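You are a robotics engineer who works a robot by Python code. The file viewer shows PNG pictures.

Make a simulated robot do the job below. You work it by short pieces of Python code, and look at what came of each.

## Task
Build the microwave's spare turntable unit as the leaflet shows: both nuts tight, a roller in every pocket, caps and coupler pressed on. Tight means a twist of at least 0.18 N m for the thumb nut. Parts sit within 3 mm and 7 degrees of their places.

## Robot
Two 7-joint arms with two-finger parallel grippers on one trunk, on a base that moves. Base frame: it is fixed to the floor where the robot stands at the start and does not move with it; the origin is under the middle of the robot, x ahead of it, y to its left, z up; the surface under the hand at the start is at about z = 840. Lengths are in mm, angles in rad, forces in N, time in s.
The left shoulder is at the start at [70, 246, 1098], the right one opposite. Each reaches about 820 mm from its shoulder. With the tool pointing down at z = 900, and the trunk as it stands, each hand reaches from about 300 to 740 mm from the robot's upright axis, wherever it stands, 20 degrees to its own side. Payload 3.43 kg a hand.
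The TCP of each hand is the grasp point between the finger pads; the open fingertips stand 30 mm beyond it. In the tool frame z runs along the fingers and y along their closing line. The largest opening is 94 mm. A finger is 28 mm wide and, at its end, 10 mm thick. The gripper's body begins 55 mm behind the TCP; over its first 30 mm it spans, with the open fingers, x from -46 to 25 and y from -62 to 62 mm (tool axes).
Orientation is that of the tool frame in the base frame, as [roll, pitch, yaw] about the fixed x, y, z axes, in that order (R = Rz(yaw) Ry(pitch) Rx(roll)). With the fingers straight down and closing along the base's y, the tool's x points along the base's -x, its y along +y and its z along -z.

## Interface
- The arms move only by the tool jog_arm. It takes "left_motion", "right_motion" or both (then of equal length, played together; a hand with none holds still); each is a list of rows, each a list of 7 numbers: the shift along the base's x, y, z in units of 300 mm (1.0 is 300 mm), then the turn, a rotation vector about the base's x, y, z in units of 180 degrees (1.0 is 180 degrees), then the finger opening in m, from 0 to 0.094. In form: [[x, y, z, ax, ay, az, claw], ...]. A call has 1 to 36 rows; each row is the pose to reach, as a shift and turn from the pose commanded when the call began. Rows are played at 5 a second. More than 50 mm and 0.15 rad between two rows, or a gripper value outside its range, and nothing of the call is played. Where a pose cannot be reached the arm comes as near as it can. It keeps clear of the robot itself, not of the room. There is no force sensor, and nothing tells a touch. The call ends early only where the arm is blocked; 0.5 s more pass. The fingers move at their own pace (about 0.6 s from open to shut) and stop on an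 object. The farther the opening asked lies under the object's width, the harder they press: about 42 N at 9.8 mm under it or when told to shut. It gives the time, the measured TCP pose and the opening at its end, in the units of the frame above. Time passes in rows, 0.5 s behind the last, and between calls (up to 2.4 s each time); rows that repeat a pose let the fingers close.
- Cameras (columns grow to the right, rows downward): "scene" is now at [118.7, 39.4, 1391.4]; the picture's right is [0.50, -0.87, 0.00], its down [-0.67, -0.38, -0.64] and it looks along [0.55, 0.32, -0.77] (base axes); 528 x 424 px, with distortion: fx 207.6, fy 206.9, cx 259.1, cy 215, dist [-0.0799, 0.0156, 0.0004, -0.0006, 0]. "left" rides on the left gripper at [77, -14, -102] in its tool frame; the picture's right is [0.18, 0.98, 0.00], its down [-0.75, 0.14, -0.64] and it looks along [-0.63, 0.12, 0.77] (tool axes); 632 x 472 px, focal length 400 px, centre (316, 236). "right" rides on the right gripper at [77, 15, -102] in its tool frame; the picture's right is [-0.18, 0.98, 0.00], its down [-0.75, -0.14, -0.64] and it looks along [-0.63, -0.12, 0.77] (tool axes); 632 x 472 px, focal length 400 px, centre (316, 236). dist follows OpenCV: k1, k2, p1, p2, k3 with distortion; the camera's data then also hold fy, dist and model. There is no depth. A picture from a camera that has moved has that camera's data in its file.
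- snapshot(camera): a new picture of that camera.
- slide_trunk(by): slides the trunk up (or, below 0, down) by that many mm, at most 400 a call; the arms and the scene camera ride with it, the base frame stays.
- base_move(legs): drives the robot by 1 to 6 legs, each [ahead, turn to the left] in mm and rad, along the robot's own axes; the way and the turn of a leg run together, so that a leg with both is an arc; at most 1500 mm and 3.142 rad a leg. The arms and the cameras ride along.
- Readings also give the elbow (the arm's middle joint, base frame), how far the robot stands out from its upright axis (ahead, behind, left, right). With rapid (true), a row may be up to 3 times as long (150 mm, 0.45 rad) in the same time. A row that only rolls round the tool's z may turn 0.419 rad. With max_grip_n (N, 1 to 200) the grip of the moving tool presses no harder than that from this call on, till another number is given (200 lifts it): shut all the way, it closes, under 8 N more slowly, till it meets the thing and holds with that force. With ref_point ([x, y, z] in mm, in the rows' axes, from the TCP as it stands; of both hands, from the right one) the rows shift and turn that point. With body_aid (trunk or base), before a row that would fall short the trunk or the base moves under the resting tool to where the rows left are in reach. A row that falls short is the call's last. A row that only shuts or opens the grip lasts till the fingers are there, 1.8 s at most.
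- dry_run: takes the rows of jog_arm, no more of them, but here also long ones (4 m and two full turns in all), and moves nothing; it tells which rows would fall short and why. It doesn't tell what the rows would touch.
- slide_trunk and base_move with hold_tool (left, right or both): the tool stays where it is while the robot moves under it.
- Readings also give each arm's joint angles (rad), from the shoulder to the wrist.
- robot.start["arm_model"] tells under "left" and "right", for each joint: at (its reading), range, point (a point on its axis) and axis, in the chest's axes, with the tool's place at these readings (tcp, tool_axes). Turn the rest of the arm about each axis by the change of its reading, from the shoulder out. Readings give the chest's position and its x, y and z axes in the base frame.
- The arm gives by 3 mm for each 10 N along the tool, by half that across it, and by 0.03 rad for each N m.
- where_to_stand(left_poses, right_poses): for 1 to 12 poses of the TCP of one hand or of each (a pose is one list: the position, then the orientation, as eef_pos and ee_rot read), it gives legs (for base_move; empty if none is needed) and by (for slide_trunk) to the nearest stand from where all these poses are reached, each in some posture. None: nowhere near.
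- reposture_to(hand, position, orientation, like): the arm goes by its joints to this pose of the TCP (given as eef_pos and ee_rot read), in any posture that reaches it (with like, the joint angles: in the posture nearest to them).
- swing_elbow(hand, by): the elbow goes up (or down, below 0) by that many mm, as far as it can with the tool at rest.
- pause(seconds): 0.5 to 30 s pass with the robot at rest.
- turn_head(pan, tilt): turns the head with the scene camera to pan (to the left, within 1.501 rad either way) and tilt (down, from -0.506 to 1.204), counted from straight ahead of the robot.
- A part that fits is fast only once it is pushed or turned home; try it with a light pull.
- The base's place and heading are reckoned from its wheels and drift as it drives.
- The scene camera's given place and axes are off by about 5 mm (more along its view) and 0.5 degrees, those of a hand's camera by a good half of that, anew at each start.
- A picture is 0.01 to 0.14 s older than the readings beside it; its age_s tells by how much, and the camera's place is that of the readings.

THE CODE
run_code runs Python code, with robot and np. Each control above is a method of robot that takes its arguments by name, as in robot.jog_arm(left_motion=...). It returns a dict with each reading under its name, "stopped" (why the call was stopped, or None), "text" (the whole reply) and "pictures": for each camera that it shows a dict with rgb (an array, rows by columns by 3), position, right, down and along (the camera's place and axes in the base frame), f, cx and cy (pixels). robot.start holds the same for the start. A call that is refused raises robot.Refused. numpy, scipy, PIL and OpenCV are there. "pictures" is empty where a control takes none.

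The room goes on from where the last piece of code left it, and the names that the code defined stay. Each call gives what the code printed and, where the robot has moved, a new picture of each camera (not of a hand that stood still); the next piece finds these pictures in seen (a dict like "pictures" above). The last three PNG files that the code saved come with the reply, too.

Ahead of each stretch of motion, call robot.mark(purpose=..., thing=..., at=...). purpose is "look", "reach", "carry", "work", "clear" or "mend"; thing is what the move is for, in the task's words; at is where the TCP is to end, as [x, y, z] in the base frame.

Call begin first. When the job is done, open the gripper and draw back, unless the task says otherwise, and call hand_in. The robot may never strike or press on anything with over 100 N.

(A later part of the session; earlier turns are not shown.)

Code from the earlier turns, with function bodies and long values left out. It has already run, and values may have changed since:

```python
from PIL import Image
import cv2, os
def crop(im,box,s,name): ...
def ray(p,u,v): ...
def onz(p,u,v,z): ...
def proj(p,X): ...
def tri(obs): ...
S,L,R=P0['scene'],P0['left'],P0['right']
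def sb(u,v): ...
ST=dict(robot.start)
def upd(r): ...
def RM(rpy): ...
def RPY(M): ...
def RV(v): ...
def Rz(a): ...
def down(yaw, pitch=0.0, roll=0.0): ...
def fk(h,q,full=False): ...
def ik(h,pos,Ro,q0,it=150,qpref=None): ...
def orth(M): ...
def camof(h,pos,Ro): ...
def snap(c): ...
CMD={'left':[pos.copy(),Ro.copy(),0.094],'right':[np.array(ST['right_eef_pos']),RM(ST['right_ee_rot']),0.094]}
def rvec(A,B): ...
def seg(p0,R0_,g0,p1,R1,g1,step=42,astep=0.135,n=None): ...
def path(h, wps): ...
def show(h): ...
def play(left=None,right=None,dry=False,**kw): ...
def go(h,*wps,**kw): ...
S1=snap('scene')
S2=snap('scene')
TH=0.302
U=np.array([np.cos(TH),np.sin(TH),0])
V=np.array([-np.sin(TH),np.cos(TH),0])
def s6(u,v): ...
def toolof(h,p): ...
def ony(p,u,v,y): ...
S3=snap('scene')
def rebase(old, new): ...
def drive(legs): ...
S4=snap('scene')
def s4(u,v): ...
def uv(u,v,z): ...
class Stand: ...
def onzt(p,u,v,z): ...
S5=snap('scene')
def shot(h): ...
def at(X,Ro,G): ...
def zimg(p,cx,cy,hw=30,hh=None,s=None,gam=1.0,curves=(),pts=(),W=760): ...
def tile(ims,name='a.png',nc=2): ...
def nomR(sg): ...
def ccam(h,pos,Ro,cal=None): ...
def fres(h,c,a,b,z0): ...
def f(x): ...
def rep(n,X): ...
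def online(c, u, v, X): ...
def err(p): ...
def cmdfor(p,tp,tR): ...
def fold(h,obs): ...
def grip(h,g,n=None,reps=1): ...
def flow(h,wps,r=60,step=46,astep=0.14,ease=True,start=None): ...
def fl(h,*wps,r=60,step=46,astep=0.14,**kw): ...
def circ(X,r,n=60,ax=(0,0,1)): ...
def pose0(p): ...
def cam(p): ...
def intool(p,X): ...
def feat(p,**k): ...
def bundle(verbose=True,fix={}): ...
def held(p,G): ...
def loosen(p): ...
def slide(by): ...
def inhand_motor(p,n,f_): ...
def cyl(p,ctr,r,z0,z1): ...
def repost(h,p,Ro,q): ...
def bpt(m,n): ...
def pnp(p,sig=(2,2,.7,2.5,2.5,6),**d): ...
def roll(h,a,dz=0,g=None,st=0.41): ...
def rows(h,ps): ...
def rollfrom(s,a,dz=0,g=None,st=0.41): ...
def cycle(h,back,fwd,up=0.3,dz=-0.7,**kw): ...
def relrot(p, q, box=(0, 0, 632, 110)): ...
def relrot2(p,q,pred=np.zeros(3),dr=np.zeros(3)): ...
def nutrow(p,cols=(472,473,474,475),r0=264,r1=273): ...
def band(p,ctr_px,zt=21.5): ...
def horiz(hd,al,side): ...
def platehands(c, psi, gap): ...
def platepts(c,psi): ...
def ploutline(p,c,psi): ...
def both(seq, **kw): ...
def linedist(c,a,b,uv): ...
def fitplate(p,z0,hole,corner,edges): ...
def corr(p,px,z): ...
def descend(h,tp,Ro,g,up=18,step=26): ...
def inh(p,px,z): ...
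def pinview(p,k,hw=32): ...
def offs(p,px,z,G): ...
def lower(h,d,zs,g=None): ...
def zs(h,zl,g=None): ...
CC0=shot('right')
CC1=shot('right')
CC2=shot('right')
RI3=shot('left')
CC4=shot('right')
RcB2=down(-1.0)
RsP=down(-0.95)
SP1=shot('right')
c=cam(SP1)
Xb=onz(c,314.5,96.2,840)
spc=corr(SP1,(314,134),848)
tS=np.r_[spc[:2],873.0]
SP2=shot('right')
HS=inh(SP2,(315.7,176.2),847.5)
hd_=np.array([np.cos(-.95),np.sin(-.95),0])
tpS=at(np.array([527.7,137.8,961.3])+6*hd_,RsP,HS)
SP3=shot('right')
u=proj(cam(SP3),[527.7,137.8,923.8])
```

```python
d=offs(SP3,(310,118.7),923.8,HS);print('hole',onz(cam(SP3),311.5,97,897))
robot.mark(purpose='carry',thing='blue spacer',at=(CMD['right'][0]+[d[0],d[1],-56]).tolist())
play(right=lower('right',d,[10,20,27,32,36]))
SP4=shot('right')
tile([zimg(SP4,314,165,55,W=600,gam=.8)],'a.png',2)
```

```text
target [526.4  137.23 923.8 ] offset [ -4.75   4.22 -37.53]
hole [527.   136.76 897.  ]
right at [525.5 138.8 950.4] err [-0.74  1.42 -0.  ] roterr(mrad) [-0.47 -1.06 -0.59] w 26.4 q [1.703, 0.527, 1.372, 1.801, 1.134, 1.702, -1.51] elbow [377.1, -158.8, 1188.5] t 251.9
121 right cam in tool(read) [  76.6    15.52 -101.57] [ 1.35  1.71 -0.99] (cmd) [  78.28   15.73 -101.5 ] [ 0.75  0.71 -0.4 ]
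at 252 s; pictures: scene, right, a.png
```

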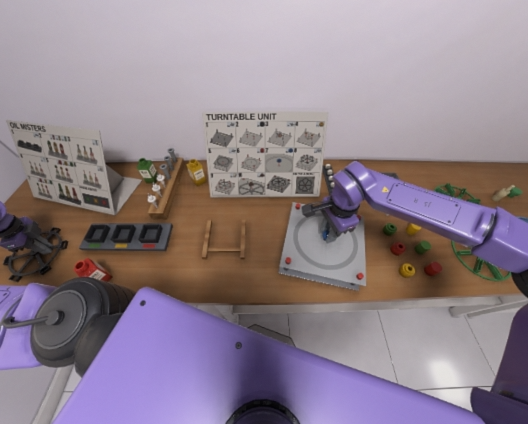

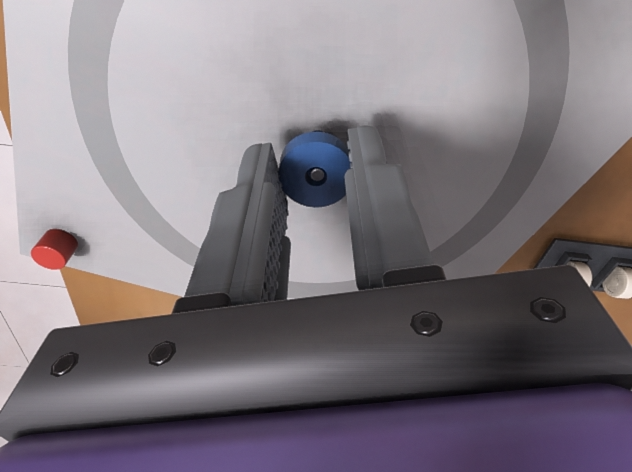

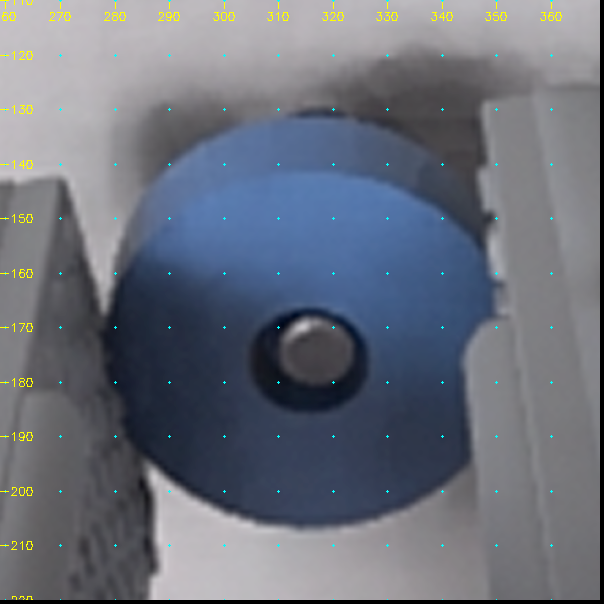

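```python
robot.mark(purpose='carry',thing='blue spacer',at=(CMD['right'][0]+[0,0,-20.5]).tolist())
ps=lower('right',[.3,.3],[8,15,19,20.5,20.5]);ps+=[(ps[-1][0],RsP,.042)]
play(right=ps)
SP5=shot('right');sc=snap('scene')
tile([zimg(SP5,314,165,55,W=600,gam=.8),zimg(sc,265,335,50,W=600,gam=.8),zimg(SP1,120,60,110,W=600,gam=.8),zimg(sc,460,315,65,W=600,gam=.8)],'a.png',2)
print(ST['stands out'],ST['robot x, y, heading'])
```

```text
right at [525.1 138.8 929.2] err [-1.44  1.12 -0.7 ] roterr(mrad) [-0.35  0.48  1.41] w 42.0 q [1.669, 0.522, 1.353, 1.794, 1.115, 1.663, -1.491] elbow [381.4, -157.8, 1177.8] t 253.6
122 right cam in tool(read) [  77.86   15.79 -101.61] [2.78 0.95 1.11] (cmd) [  79.62   15.22 -100.9 ] [ 3.37  0.95 -0.29]
[524.0, 272.0, 885.0, 432.0] [66.6, 227.2, -0.055]
at 254 s; pictures: scene, right, a.png
```

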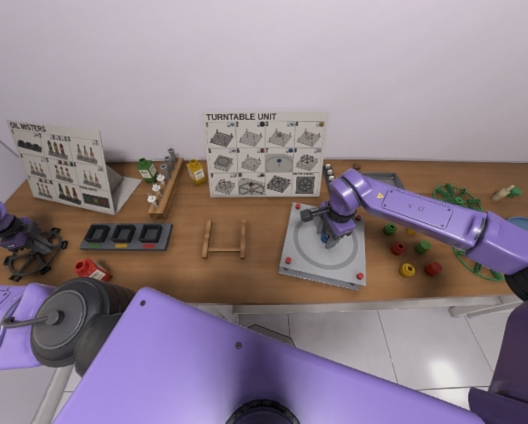

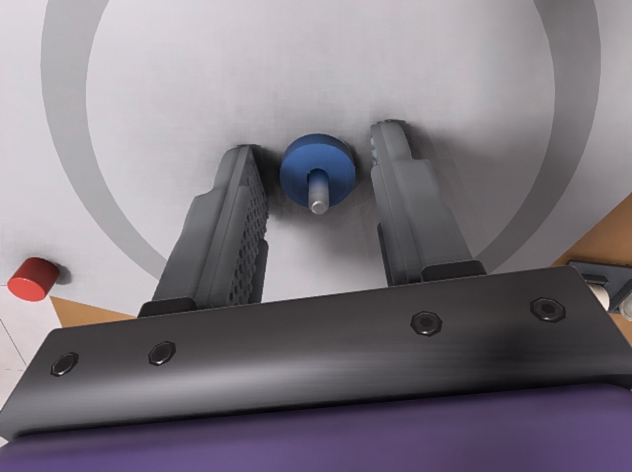

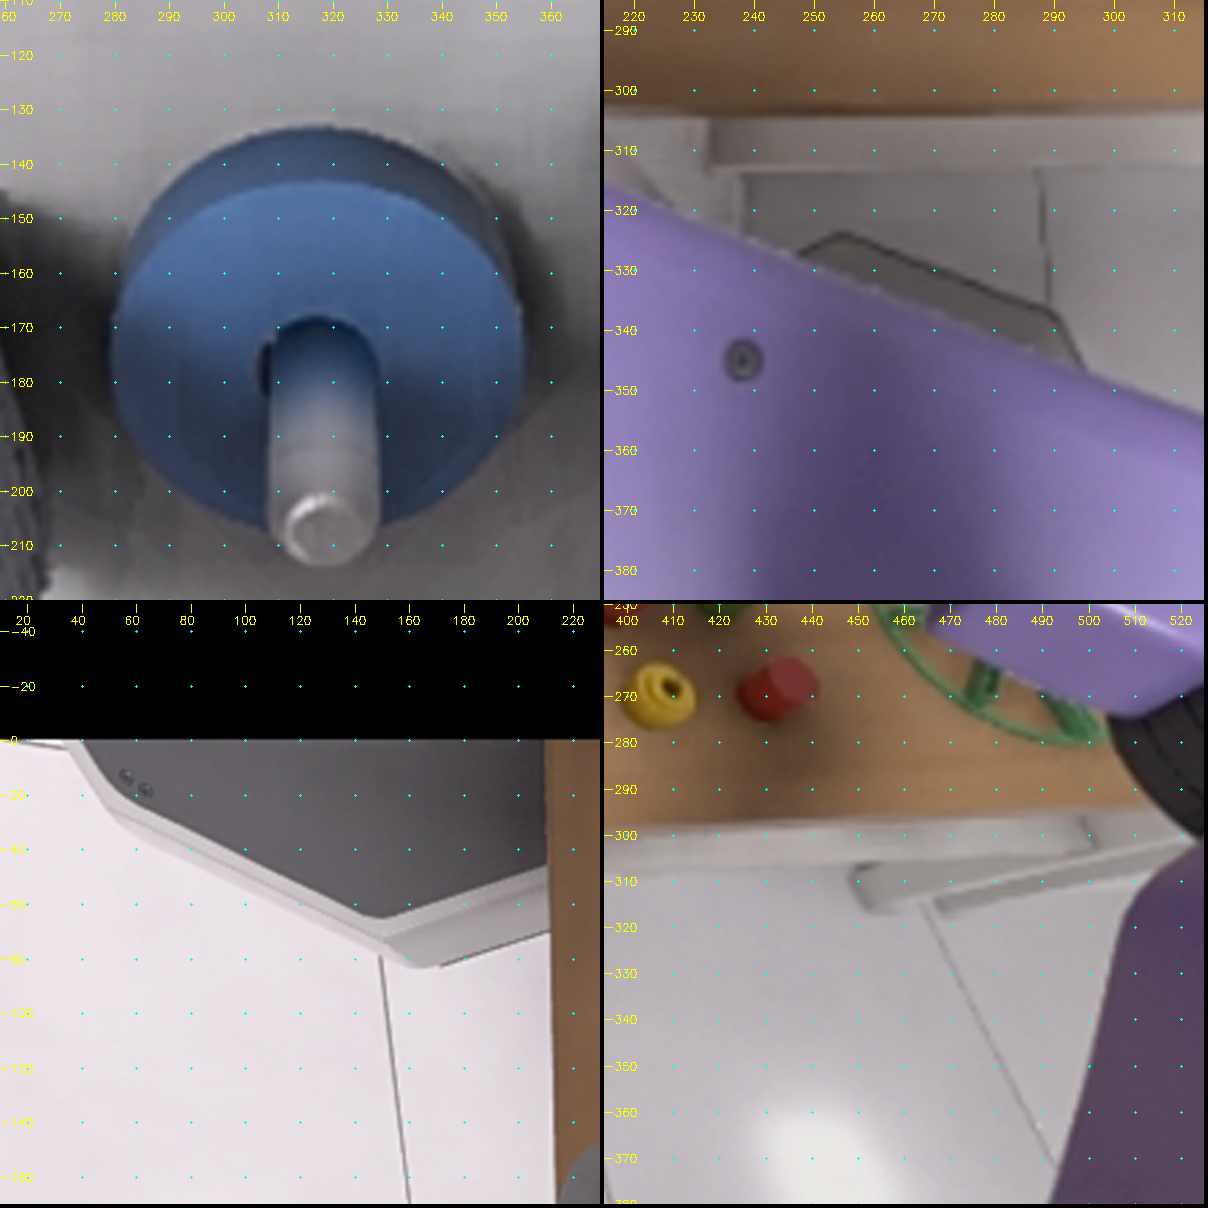

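```python
rp=np.array([66.6,227.2,0]);RB=Rz(-0.055)
X,e=tri([(cam(SP1),150,65),(sc,290.5,337.3)]);print(X,e,RB.T@(X-rp))
for z in(200,250,300,350):
    print(z,[ (RB.T@(onz(c_,*px,z)-rp))[:2].round() for c_,px in[(sc,(254.5,323.7)),(sc,(290.5,337.3)),(cam(SP1),(150,65)),(cam(SP1),(150,76)),(cam(SP1),(52,20)),(cam(SP1),(48,26)),(cam(SP1),(35,3))]])
for z in(0,30,100): print(z,(RB.T@(onz(cam(SP1),165,83,z)-rp))[:2])
def touv(X): return np.array([X@U,X@V,X[2]])
print('right leg foot',touv(onz(sc,452,316,0)),touv(onz(sc,470,317.5,0)),touv(onz(sc,448,308,0)))
for z in(100,150,200,300): print('stretcher',z,touv(onz(sc,270,313,z)),touv(onz(sc,420,307,z)))
print('edge',touv(onz(sc,270,303.5,840)),touv(onz(sc,420,298,840)),'robot',touv(rp))
Image.fromarray(cv2.resize(sc['rgb'],None,fx=2.5,fy=2.5,interpolation=cv2.INTER_CUBIC)).save('a.png')
Image.fromarray(cv2.resize(S['rgb'],None,fx=2.5,fy=2.5,interpolation=cv2.INTER_CUBIC)).save('b.png')
```

```text
[252.43 182.49 652.61] [30.5, 30.5] [188.01 -34.42 652.61]
200 [array([261., 102.]), array([ 263., -101.]), array([  71., -217.]), array([  76., -238.]), array([-105., -223.]), array([-110., -237.]), array([-134., -208.])]
250 [array([256.,  99.]), array([257., -96.]), array([  82., -195.]), array([  87., -214.]), array([ -83., -200.]), array([ -89., -213.]), array([-111., -186.])]
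300 [array([250.,  96.]), array([251., -91.]), array([  92., -172.]), array([  97., -190.]), array([ -62., -177.]), array([ -67., -189.]), array([ -88., -164.])]
350 [array([244.,  93.]), array([245., -86.]), array([ 103., -149.]), array([ 107., -166.]), array([ -41., -154.]), array([ -45., -165.]), array([ -65., -141.])]
0 [  72.34 -333.8 ]
30 [  77.39 -319.42]
100 [  89.17 -285.86]
right leg foot [  433.77 -1126.41     0.  ] [  417.99 -1251.84     0.  ] [  485.57 -1124.09     0.  ]
stretcher 100 [483.45 110.02 100.  ] [ 485.15 -845.78  100.  ]
stretcher 150 [474.86 112.57 150.  ] [ 476.5  -807.77  150.  ]
stretcher 200 [466.27 115.11 200.  ] [ 467.85 -769.75  200.  ]
stretcher 300 [449.1 120.2 300. ] [ 450.55 -693.73  300.  ]
edge [381.41 146.79 840.  ] [ 381.92 -294.14  840.  ] robot [131.16 197.11   0.  ]
at 254 s; pictures: a.png, b.png
```

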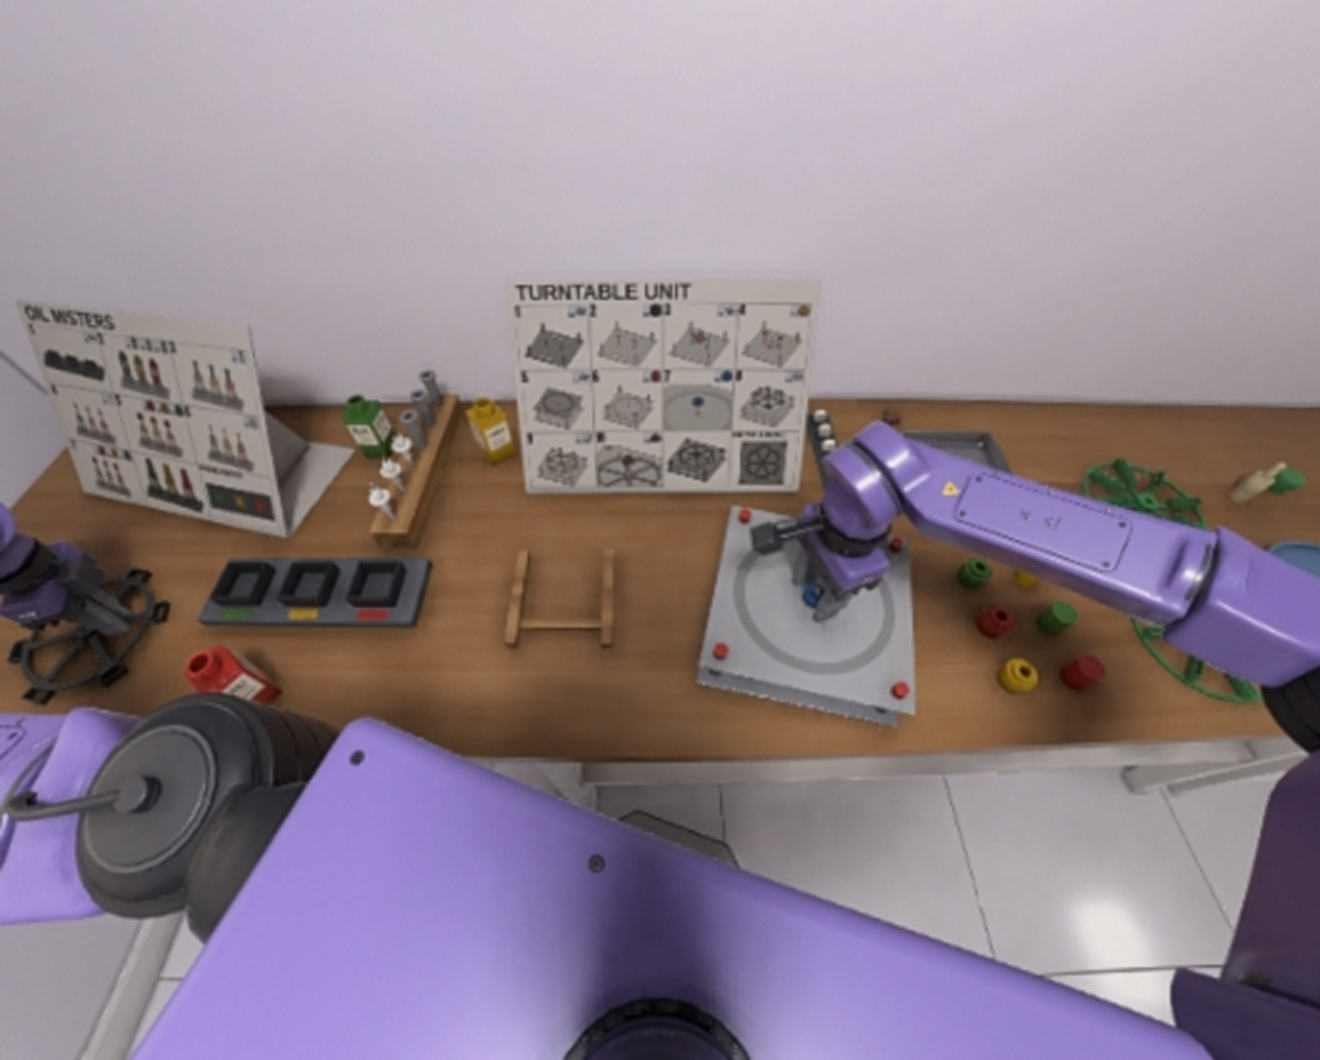

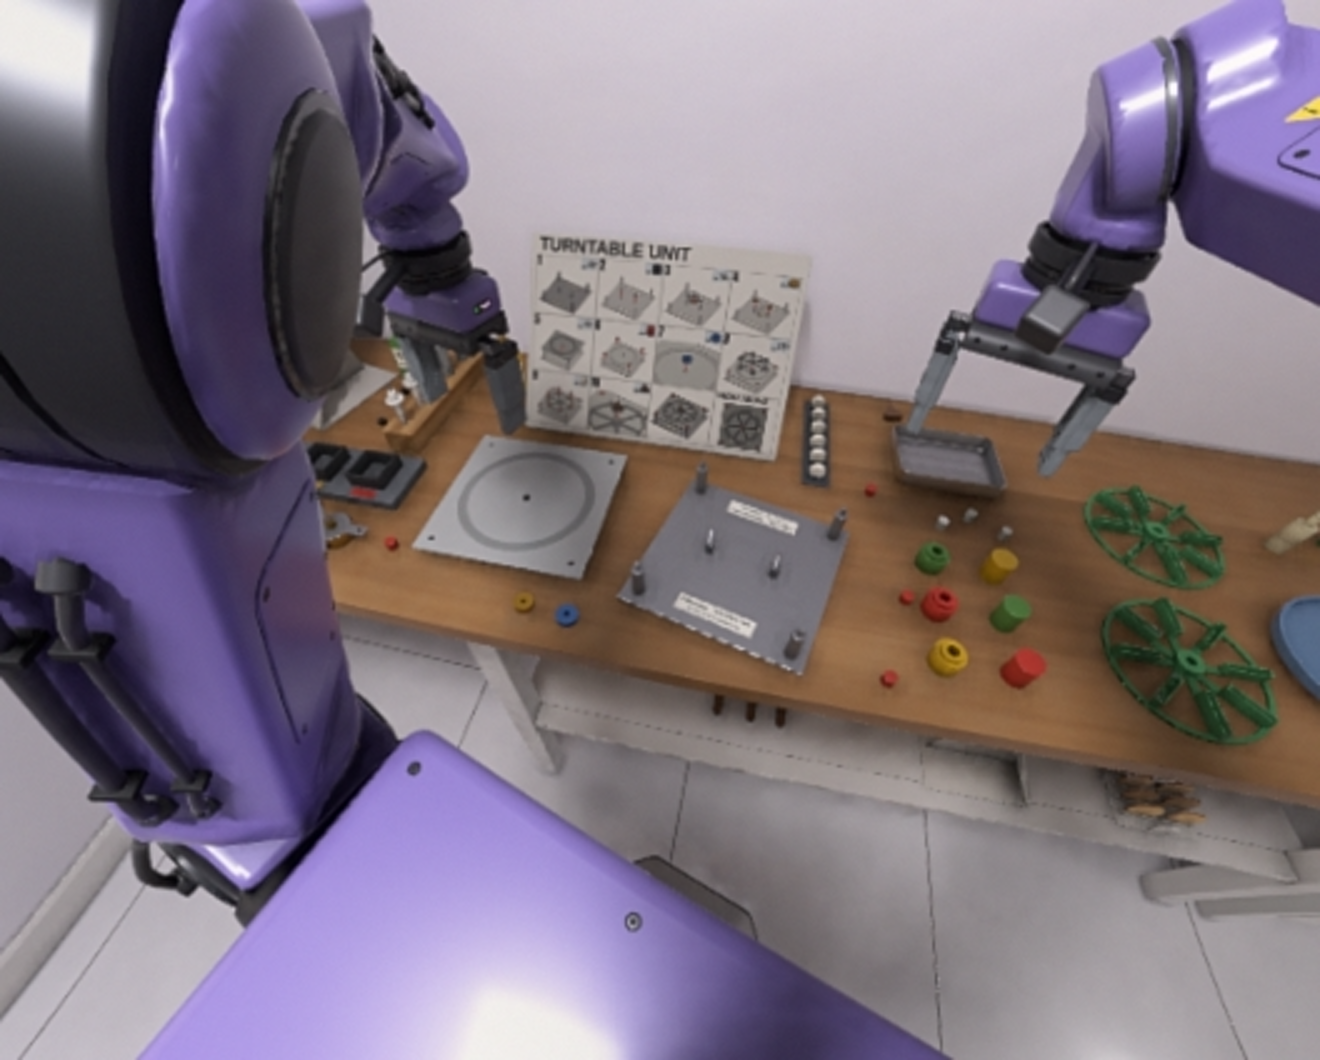

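```python
c=cam(CC2)
for nm,p,pxs in[('CC4',CC4,[(551,84),(603,101)]),('CC1',CC1,[(562,40),(599,95)]),('CC0',CC0,[(548,40),(572,75),(595,106)])]:
    print(nm,[touv(onz(cam(p),*px,856)).round() for px in pxs])
print('coupler',touv(onz(cam(CC4),607,264,848)),touv(onz(cam(CC0),447,202,848)))
SH=np.array([526.6,137.2,0]);print(touv(SH))
def poses():
    out=[]
    for u_ in(745,930): out.append(('rol%d'%u_,at(uv(u_,-120,857),down(TH+np.pi/2,0.15),[0,0,32]),down(TH+np.pi/2,0.15)))
    for k in range(6):
        a=np.radians(92.6+60*k);y=np.radians([182.6,62.6,122.6][k%3])
        out.append(('pk%d'%k,SH+[91*np.cos(a),91*np.sin(a),975],down(y)))
    out.append(('cpl',uv(920,-252,872),down(TH+np.pi/2)));out.append(('hub',SH+[0,0,990],down(TH+np.pi/2)))
    return out
for (u0,v0,hr,z0) in[(135,-400,1.571,1160),(135,-340,1.3,1160),(135,-250,0.9,1160),(150,-420,1.571,1160)]:
    X=uv(u0,v0,0);print('stand',u0,v0,hr)
    with Stand(X[0],X[1],TH+hr,z0):
        for nm,p_,R_ in poses():
            q,e=ik('right',p_,R_,np.array([1.6,1.3,1.3,1.2,-2.0,-1.6,0.]));pp_,_,pts,_=fk('right',q,True)
            print('  ',nm,q.round(2),round(e,3),'elbow',touv(pts[3]).round())
```

```text
CC4 [array([ 739., -124.,  856.]), array([ 774., -124.,  856.])]
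CC1 [array([ 775., -124.,  856.]), array([ 809., -125.,  856.])]
CC0 [array([ 847., -124.,  856.]), array([ 882., -125.,  856.]), array([ 919., -126.,  856.])]
coupler [ 921.22 -256.49  848.  ] [ 926.03 -253.27  848.  ]
[543.58 -25.64   0.  ]
stand 135 -400 1.571
   rol745 [ 1.68  2.16  1.28  1.9  -1.23 -1.49  0.18] 0.0 elbow [ 638. -466. 1136.]
   rol930 [ 1.65  1.75  1.22  0.95 -0.88 -1.47 -0.43] 0.0 elbow [ 671. -355. 1148.]
   pk0 [ 1.72  1.43  1.42  1.81 -0.94 -1.9  -0.32] 0.0 elbow [ 664. -259. 1166.]
   pk1 [ 1.74  1.37  1.41  2.03 -0.94 -1.89  2.04] 0.0 elbow [ 659. -245. 1169.]
   pk2 [ 1.74  1.59  1.42  2.38 -0.93 -1.93  1.15] 0.0 elbow [ 671. -307. 1159.]
   pk3 [ 1.75  1.99  1.44  2.49 -0.92 -2.02 -0.13] 0.006 elbow [ 658. -419. 1140.]
   pk4 [ 1.79  2.    1.42  2.23 -0.93 -2.04  1.7 ] 0.0 elbow [ 657. -421. 1136.]
   pk5 [ 1.74  1.69  1.43  1.9  -0.94 -1.95  0.58] 0.0 elbow [ 672. -335. 1155.]
   cpl [ 1.7   2.06  1.24  1.17 -1.06 -1.6  -0.4 ] 0.0 elbow [ 651. -438. 1136.]
   hub [ 1.77  1.69  1.44  2.17 -0.88 -2.02  1.15] 0.0 elbow [ 672. -335. 1155.]
stand 135 -340 1.3
   rol745 [ 1.62  1.86  1.29  1.92 -1.22 -1.44  0.21] 0.0 elbow [ 652. -467. 1149.]
   rol930 [ 1.5   1.49  1.36  1.   -0.89 -1.46 -0.39] 0.0 elbow [ 681. -366. 1150.]
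   pk0 [ 1.69  1.11  1.45  1.79 -0.93 -1.87 -0.32] 0.0 elbow [ 670. -257. 1174.]
   pk1 [ 1.71  1.06  1.43  2.01 -0.93 -1.85  2.04] 0.0 elbow [ 665. -241. 1179.]
   pk2 [ 1.69  1.27  1.46  2.36 -0.94 -1.88  1.15] 0.0 elbow [ 679. -300. 1171.]
   pk3 [ 1.75  1.66  1.41  2.49 -0.93 -1.95 -0.12] 0.0 elbow [ 672. -413. 1156.]
   pk4 [ 1.76  1.69  1.41  2.23 -0.94 -1.96  1.69] 0.0 elbow [ 671. -419. 1155.]
   pk5 [ 1.7   1.38  1.45  1.9  -0.94 -1.9   0.58] 0.0 elbow [ 682. -334. 1167.]
   cpl [ 1.59  1.78  1.26  1.23 -1.02 -1.54 -0.38] 0.0 elbow [ 661. -447. 1150.]
   hub [ 1.74  1.38  1.46  2.16 -0.89 -1.94  1.15] 0.0 elbow [ 682. -332. 1171.]
stand 135 -250 0.9
   rol745 [ 1.54  1.4   1.37  1.83 -1.19 -1.42  0.16] 0.0 elbow [ 639. -463. 1152.]
   rol930 [ 1.44  0.99  1.5   0.81 -0.93 -1.54 -0.43] 0.0 elbow [ 661. -346. 1134.]
   pk0 [ 1.63  0.7   1.52  1.71 -0.93 -1.88 -0.38] 0.0 elbow [ 649. -263. 1172.]
   pk1 [ 1.66  0.66  1.49  1.95 -0.93 -1.84  1.97] 0.0 elbow [ 646. -253. 1180.]
   pk2 [ 1.63  0.89  1.53  2.31 -0.94 -1.88  1.08] 0.0 elbow [ 660. -316. 1171.]
   pk3 [ 1.72  1.26  1.44  2.42 -0.94 -1.87 -0.23] 0.0 elbow [ 653. -422. 1173.]
   pk4 [ 1.7   1.26  1.45  2.15 -0.94 -1.88  1.6 ] 0.0 elbow [ 653. -422. 1172.]
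   pk5 [ 1.64  0.96  1.5   1.81 -0.93 -1.88  0.51] 0.0 elbow [ 662. -336. 1171.]
   cpl [ 1.48  1.29  1.38  1.08 -1.   -1.56 -0.43] 0.0 elbow [ 649. -433. 1144.]
   hub [ 1.66  0.97  1.53  2.09 -0.89 -1.92  1.07] 0.0 elbow [ 662. -340. 1176.]
stand 150 -420 1.571
   rol745 [ 1.67  2.11  1.28  1.92 -1.24 -1.48  0.25] 0.0 elbow [ 660. -472. 1139.]
   rol930 [ 1.62  1.75  1.25  1.01 -0.91 -1.46 -0.36] 0.0 elbow [ 686. -372. 1150.]
   pk0 [ 1.71  1.34  1.42  1.75 -0.94 -1.89 -0.3 ] 0.0 elbow [ 672. -256. 1169.]
   pk1 [ 1.73  1.28  1.41  1.97 -0.94 -1.87  2.06] 0.0 elbow [ 666. -241. 1172.]
   pk2 [ 1.73  1.49  1.43  2.32 -0.94 -1.91  1.18] 0.0 elbow [ 683. -297. 1164.]
   pk3 [ 1.76  1.88  1.42  2.46 -0.92 -2.   -0.06] 0.0 elbow [ 681. -408. 1145.]
   pk4 [ 1.78  1.91  1.41  2.21 -0.93 -2.02  1.75] 0.0 elbow [ 679. -417. 1141.]
   pk5 [ 1.73  1.61  1.43  1.87 -0.94 -1.94  0.62] 0.0 elbow [ 687. -333. 1159.]
   cpl [ 1.68  2.05  1.24  1.25 -1.07 -1.6  -0.33] 0.0 elbow [ 666. -458. 1138.]
   hub [ 1.76  1.6   1.44  2.13 -0.89 -1.99  1.19] 0.0 elbow [ 687. -329. 1160.]
at 254 s; pictures: none, as the robot has not moved
```

```python
print([touv(onz(cam(CC0),*px,840)).round() for px in[(631,134),(545,186),(458,235)]],[touv(onz(sc,*px,840)).round() for px in[(340,160.5),(420,162),(190,160.5)]])
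tile([zimg(CC0,545,170,90,W=740,gam=1.3),zimg(S,345,150,45,W=740,gam=1.3),zimg(sc,20,170,60,W=740,gam=1.3),zimg(sc,330,135,45,W=740,gam=1.3)],'a.png',2)
ims=[cv2.resize(p['rgb'],None,fx=1.2,fy=1.2) for p in(S1,S2,S3,S4,S5) if isinstance(p,dict) and 'rgb' in p]
tile(ims,'b.png',3)
```

```text
[array([ 987., -118.,  840.]), array([ 989., -189.,  840.]), array([ 986., -280.,  840.])] [array([ 986., -195.,  840.]), array([ 986., -585.,  840.]), array([991., 483., 840.])]
at 254 s; pictures: a.png, b.png
```

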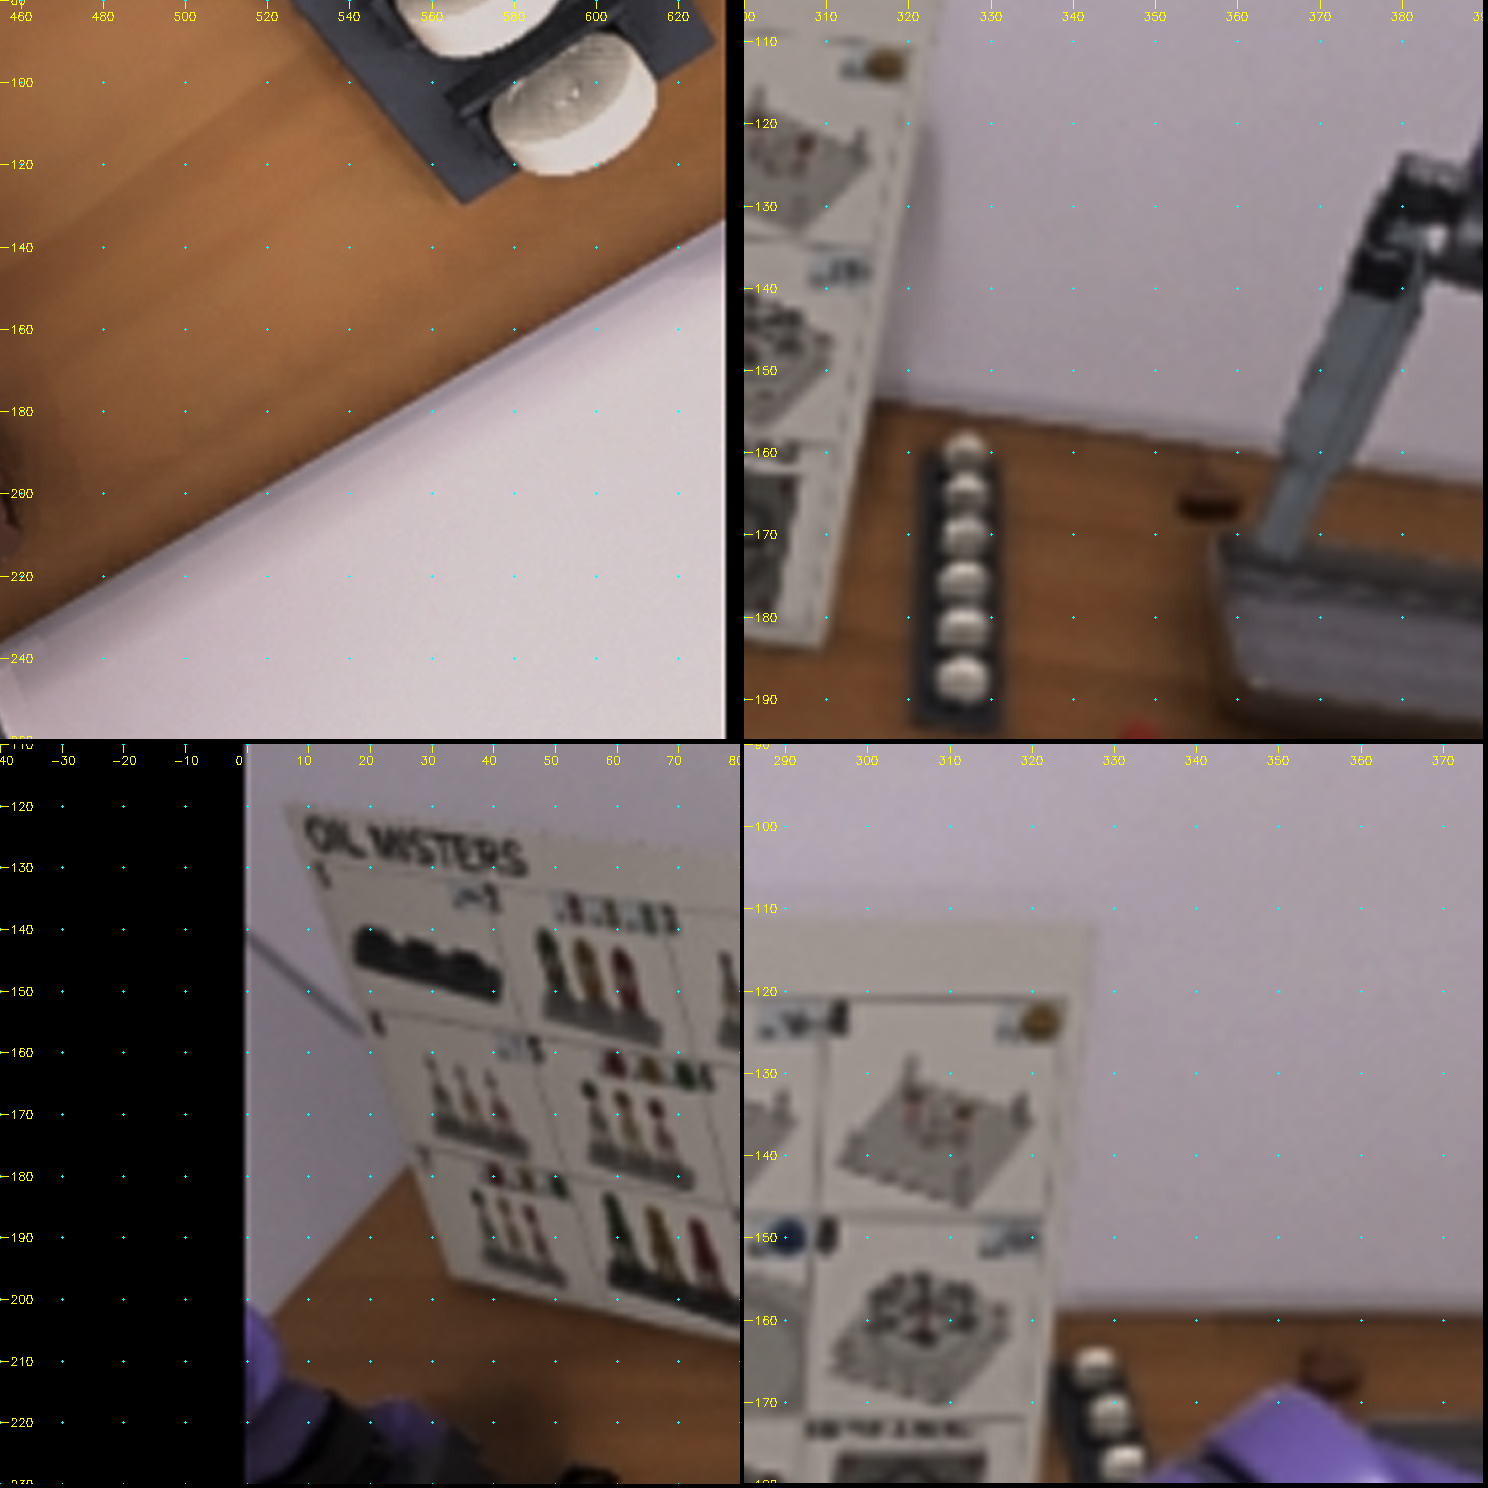

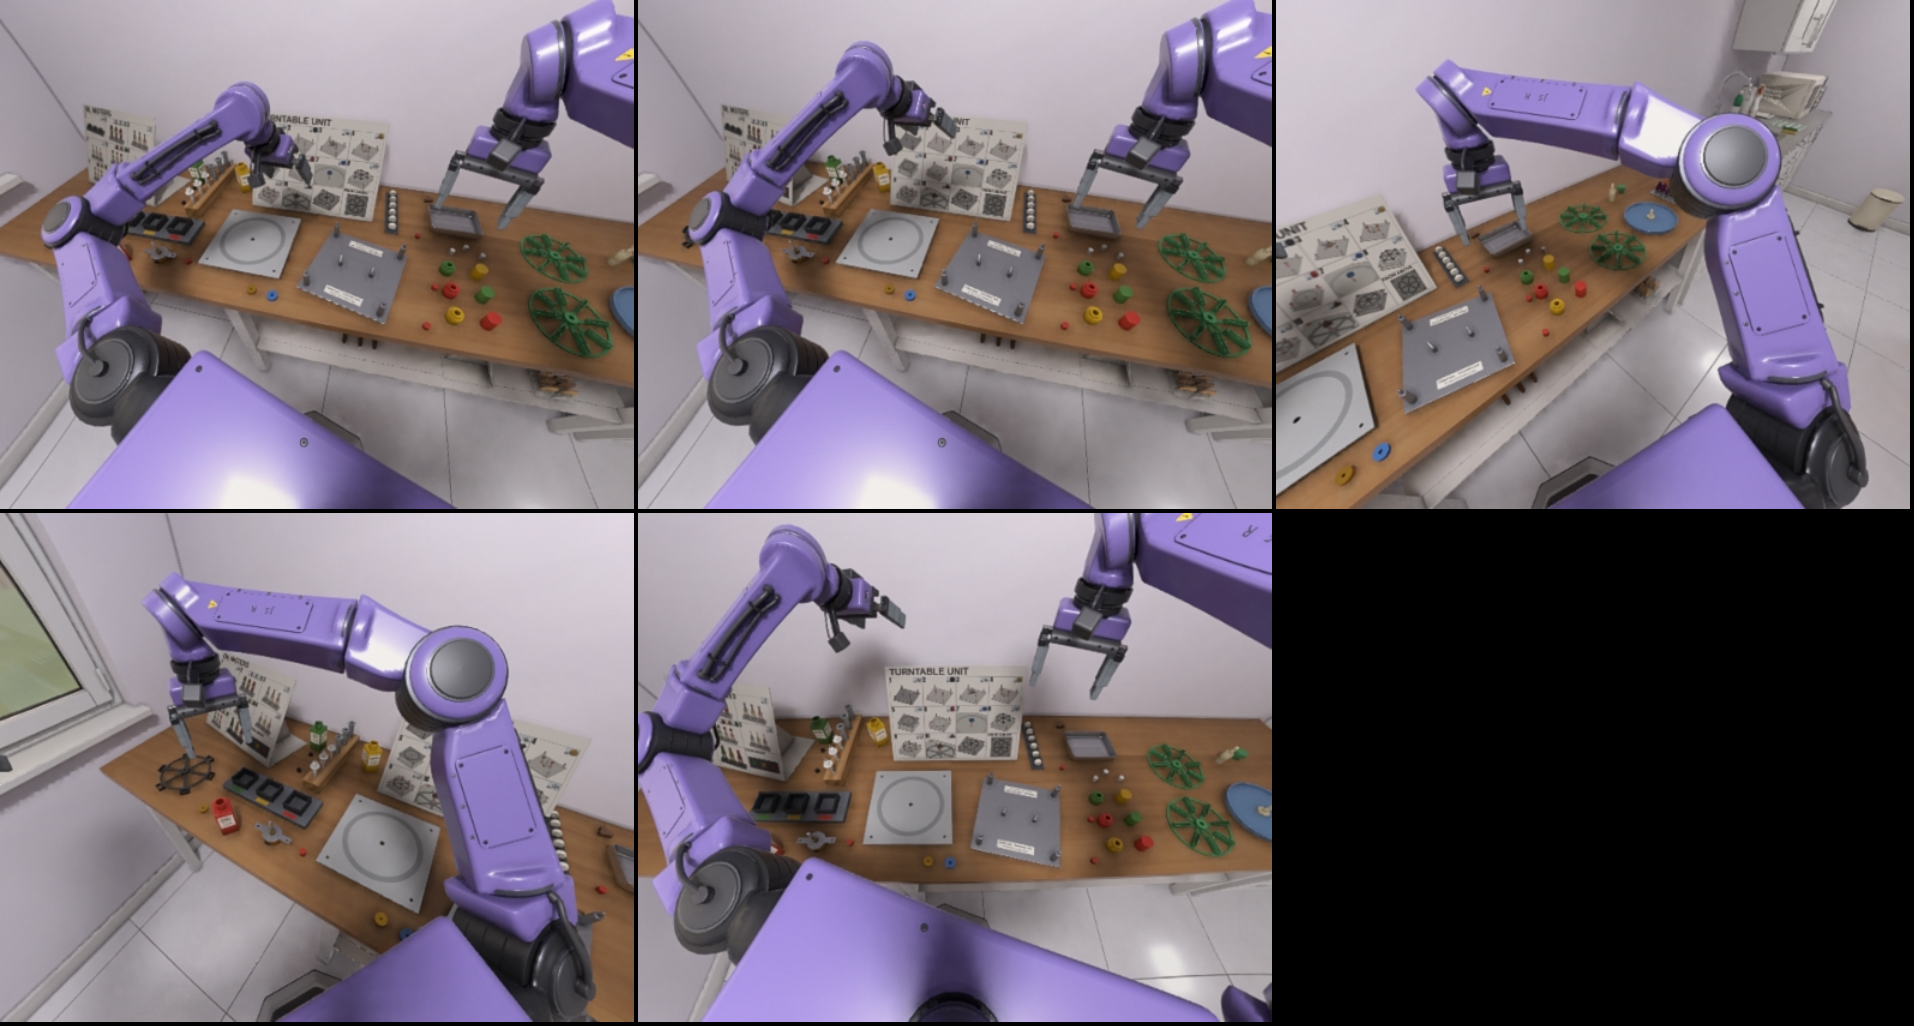

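```python
def edgepts(p,x0,y0,x1,y1,w=5):
    g=p['rgb'].astype(float).mean(2);out=[]
    for y in range(y0,y1):
        x=x0+(x1-x0)*(y-y0)/(y1-y0);xs=np.arange(int(round(x))-w,int(round(x))+w+1)
        if xs[0]<0: continue
        v=g[y,xs];b=np.linspace(v[0],v[-1],len(v));dd=np.clip(b-v,0,None);dd=np.clip(dd-.3*dd.max(),0,None)
        if dd.sum()>0: out.append(((xs*dd).sum()/dd.sum(),y))
    return np.array(out)
res=[]
for nm,p,ln in[('sc',sc,(0,141,17,156)),('S1',S1,(5,22,70,110)),('S4',S4,(136,2,151,76))]:
    P=edgepts(p,*ln);an=[]
    for x,y in P:
        o,d=ray(p,x,y);an.append(np.arctan2(d@V,d@U))
    print(nm,touv(o).round(),len(P),np.degrees(np.mean(an)).round(2),np.degrees(np.std(an)).round(2));res.append((touv(o)[:2],np.mean(an)))
for i,j in[(0,1),(1,2),(0,2)]:
    (o1,a1_),(o2,a2_)=res[i],res[j];t_=np.linalg.solve(np.c_[[np.cos(a1_),np.sin(a1_)],[-np.cos(a2_),-np.sin(a2_)]],o2-o1);print(i,j,o1+t_[0]*np.array([np.cos(a1_),np.sin(a1_)]))
print('table left edge',touv(onz(sc,5,201,840)),touv(onz(sc,25,180,840)))
```

```text
sc [ 252.  179. 1447.] 10 56.29 0.01
S1 [ 125.    2. 1393.] 85 56.07 0.01
S4 [ 232.  283. 1402.] 47 53.99 0.64
0 1 [1276.89 1714.65]
1 2 [1329.23 1792.46]
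0 2 [1324.09 1785.39]
table left edge [ 767.96 1235.21  840.  ] [ 890.93 1230.93  840.  ]
at 254 s; pictures: none, as the robot has not moved
```

```python
tile([zimg(S4,85,340,85,W=740,gam=1.0),zimg(sc,55,385,45,W=740,gam=1.0)],'a.png',2)
```

```text
at 254 s; pictures: a.png
```

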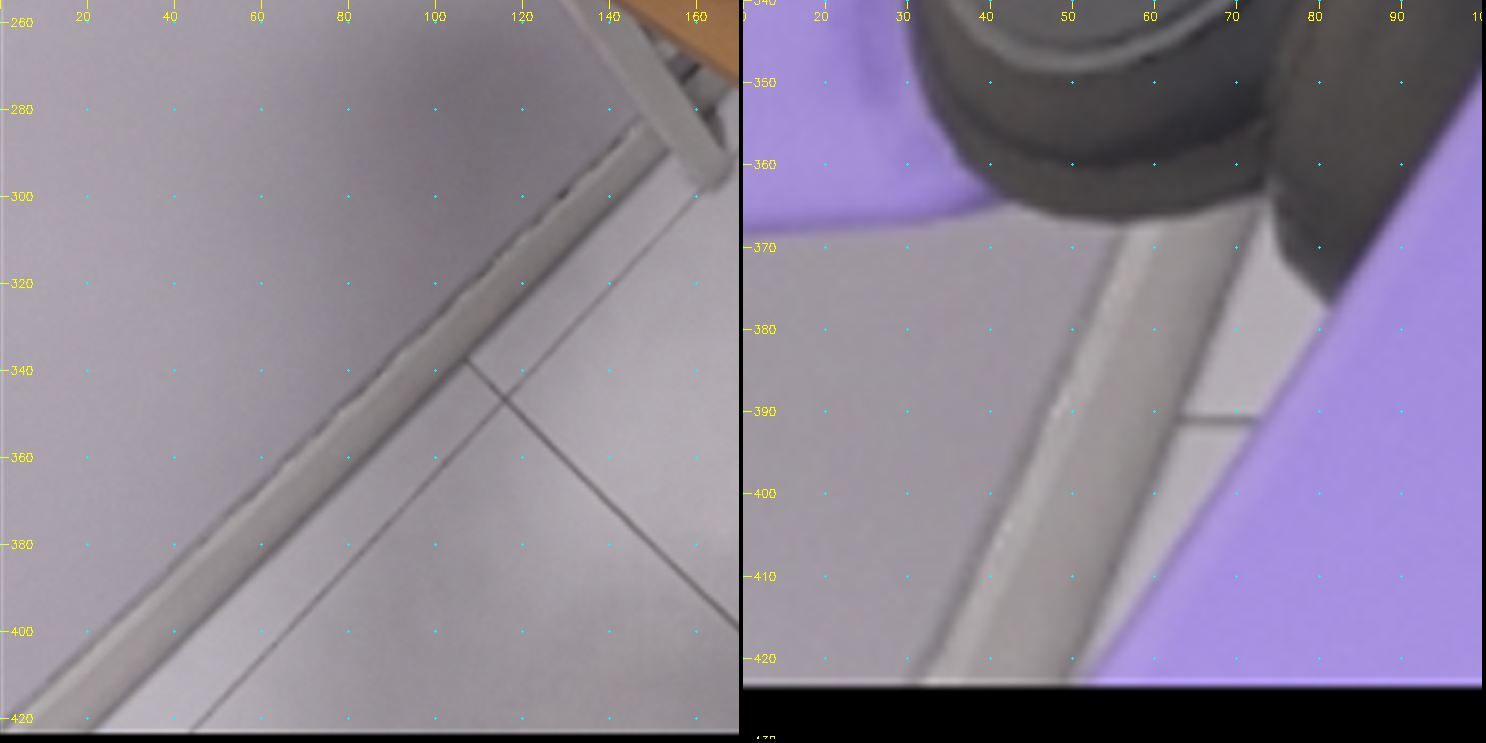

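```python
print([touv(onz(S4,*px,0)).round() for px in[(154,290),(107.5,337.5),(23,422)]],[touv(onz(sc,*px,0)).round() for px in[(63,391),(51,422)]])
for vw in(1290,1310,1330): print(vw,[round(o[0]+(vw-o[1])/np.tan(a_)) for o,a_ in res])
```

```text
[array([ 446., 1297.,    0.]), array([  64., 1291.,    0.]), array([-389., 1288.,    0.])] [array([  67., 1289.,    0.]), array([ -58., 1284.,    0.])]
1290 [994, 991, 964]
1310 [1007, 1005, 979]
1330 [1020, 1018, 993]
at 254 s; pictures: none, as the robot has not moved
```

```python
robot.mark(purpose='clear',thing='blue spacer',at=[446,-307,1040])
fl('right',dict(p=CMD['right'][0]+[0,0,50],r=20),dict(p=[510,60,1045],g=.024))
Rpk=down(0.216,0.15);qpk=[1.62,1.86,1.29,1.92,-1.22,-1.44,0.21]
try:
    repost('right',[446,-307,1040],Rpk,qpk)
except robot.Refused as e: print('refused',e)
```

```text
right at [ 510.6   60.9 1043.9] err [ 0.6  0.9 -1.1] roterr(mrad) [ 1.17  5.25 -0.59] w 24.3 q [1.915, 0.785, 1.4, 1.937, 1.222, 1.89, -1.724] elbow [325.1, -217.1, 1230.8] t 255.4
right at [ 446.8 -307.2 1038.7] err [ 0.8 -0.2 -1.3] roterr(mrad) [-0.68 -4.24  0.35] w 24.3 q [1.902, 1.733, 1.45, 1.876, -0.88, -1.998, 0.536] elbow [90.1, -313.3, 1157.0] t 260.4
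at 260 s; pictures: scene, right
```

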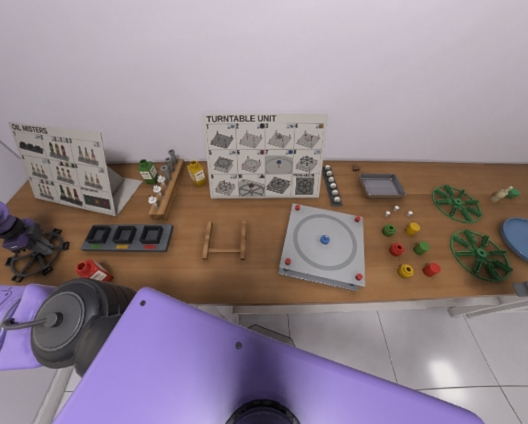

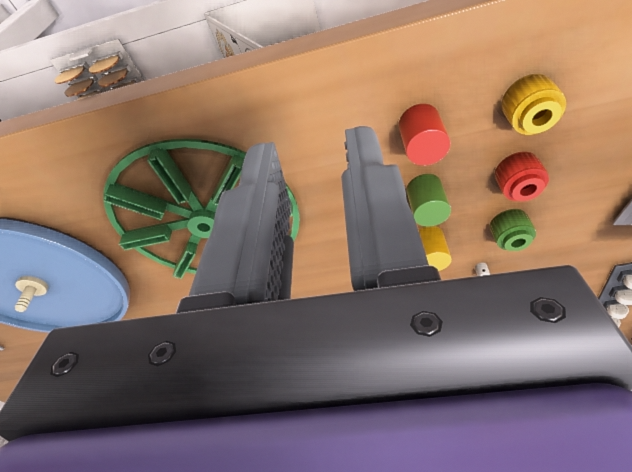

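```python
HR=intool(RI3,onz(cam(RI3),351.3,81,855));print('hub top in hand',HR,'hole bottom z',online(cam(RI3),350,85.8,onz(cam(RI3),350.6,96.5,855)))
Rr2=down(np.radians(-87.4))
hovR=at([526.6-26,138.2+7,945],Rr2,HR);print(hovR)
psL=flow('left',[dict(p=CMD['left'][0]+[0,0,140],r=70),dict(p=[440,720,1015],R=down(-1.1),r=200),dict(p=[500,250,1000],R=Rr2,r=100),dict(p=hovR)],step=42)
_=play(left=list(psL),dry=True)
q=np.array(ST['left_joint angles'])
for p_,R_,g_ in psL: q,e=ik('left',p_,R_,q)
print(q,e,ik('left',at([526.6,138.2,914.5],Rr2,HR),Rr2,q))
```

```text
hub top in hand [37.22  0.25 16.84] hole bottom z [ 231.06 1055.98  846.15]
[502.04 108.01 961.84]
28 rows; every row is in reach
[ 1.4   0.05  1.71  1.47 -1.06 -2.07  0.63] 3.934555768329157e-06 (array([ 1.33, -0.  ,  1.72,  1.33, -1.16, -2.03,  0.51]), np.float64(5.232794850976314e-07))
at 260 s; pictures: scene
```

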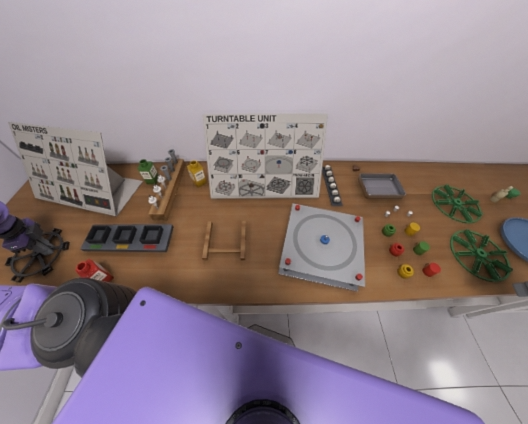

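```python
robot.mark(purpose='carry',thing='roller ring',at=[528,101,932])
play(left=psL,max_grip_n=42)
RI4=shot('left');u=proj(cam(RI4),[526.6,138.2,923.8]);print(u)
tile([zimg(RI4,*u,40,W=700,gam=.7,pts=[u]),zimg(RI4,351,81,40,W=700,gam=.7,pts=[(351.3,81)])],'a.png',2)
```

```text
left at [501.8 105.3 960.7] err [-0.24 -2.71 -1.14] roterr(mrad) [-4.12  2.4   3.82] w 8.8 q [1.415, 0.045, 1.691, 1.468, -1.052, -2.042, 0.627] elbow [437.5, 435.6, 1124.6] t 266.6
123 left cam in tool(read) [  79.27  -14.16 -101.58] [-1.76 -0.26 -0.13] (cmd) [  76.93  -14.57 -100.16] [ 0.82 -4.26 -3.96]
[413.42  95.81]
at 267 s; pictures: scene, left, a.png
```

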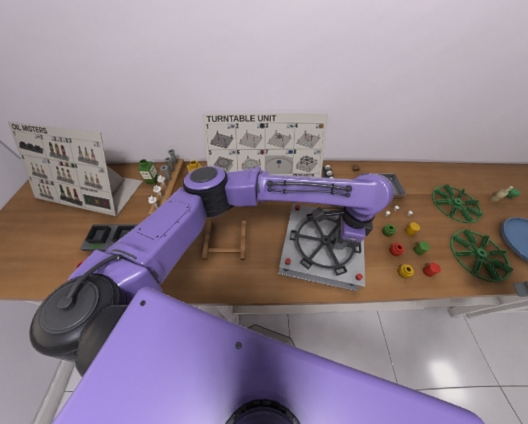

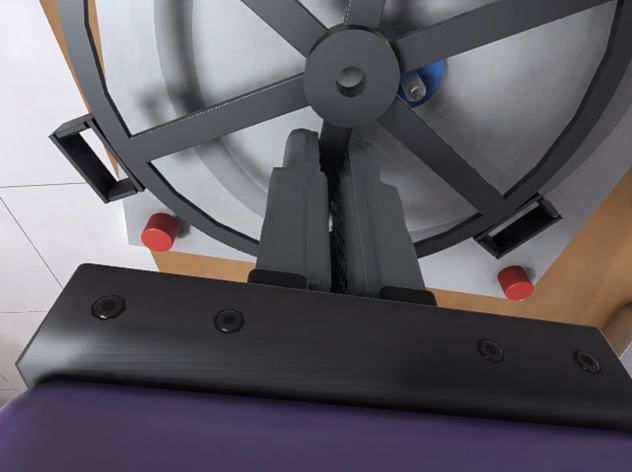

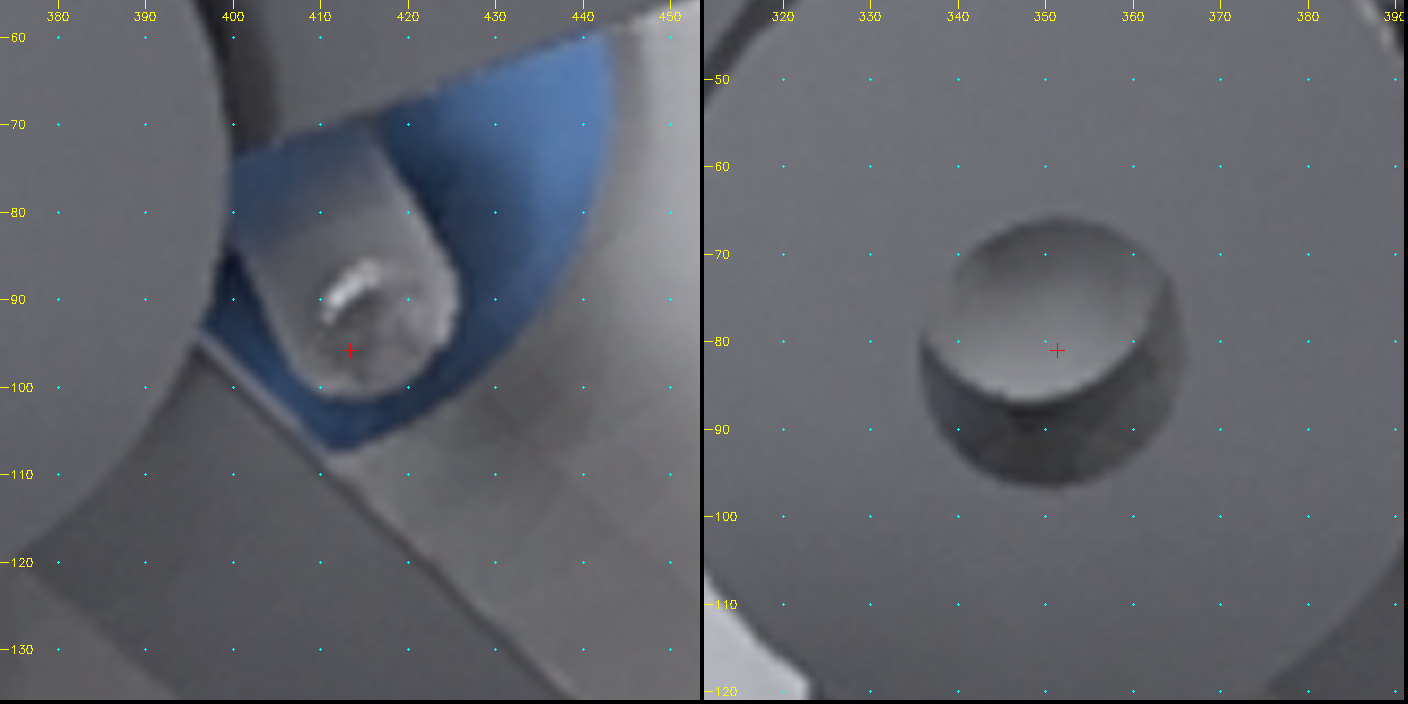

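```python
d=offs(RI4,(416.3,93.7),923.8,HR)
robot.mark(purpose='carry',thing='roller ring',at=(CMD['left'][0]+[d[0],d[1],-31]).tolist())
p_=CMD['left'][0].copy();dd=np.array([d[0],d[1],0])
play(left=[(p_+dd*k_+[0,0,-z_],Rr2,0) for k_,z_ in[(.45,1),(.85,3.5),(1,6),(1,9),(1,12),(1,15.5)]])
RI5=shot('left')
tile([zimg(RI5,351,81,40,W=700,gam=.7,pts=[(351.3,81),proj(cam(RI5),held(RI5,HR)+[0,0,-5.7])])],'a.png',2)
```

```text
target [527.3  139.14 923.8 ] offset [ 26.86  -5.45 -20.64]
left at [527.6  99.9 946.2] err [-1.3  -2.66 -0.14] roterr(mrad) [-2.07  1.5   4.82] w 8.8 q [1.374, 0.0, 1.705, 1.332, -1.117, -2.025, 0.52] elbow [431.7, 421.2, 1116.1] t 268.1
124 left cam in tool(read) [  79.05  -13.1  -100.64] [ 0.61 -1.46  1.51] (cmd) [  76.59  -14.74 -100.36] [ 2.19 -3.46 -3.32]
at 268 s; pictures: scene, left, a.png
```

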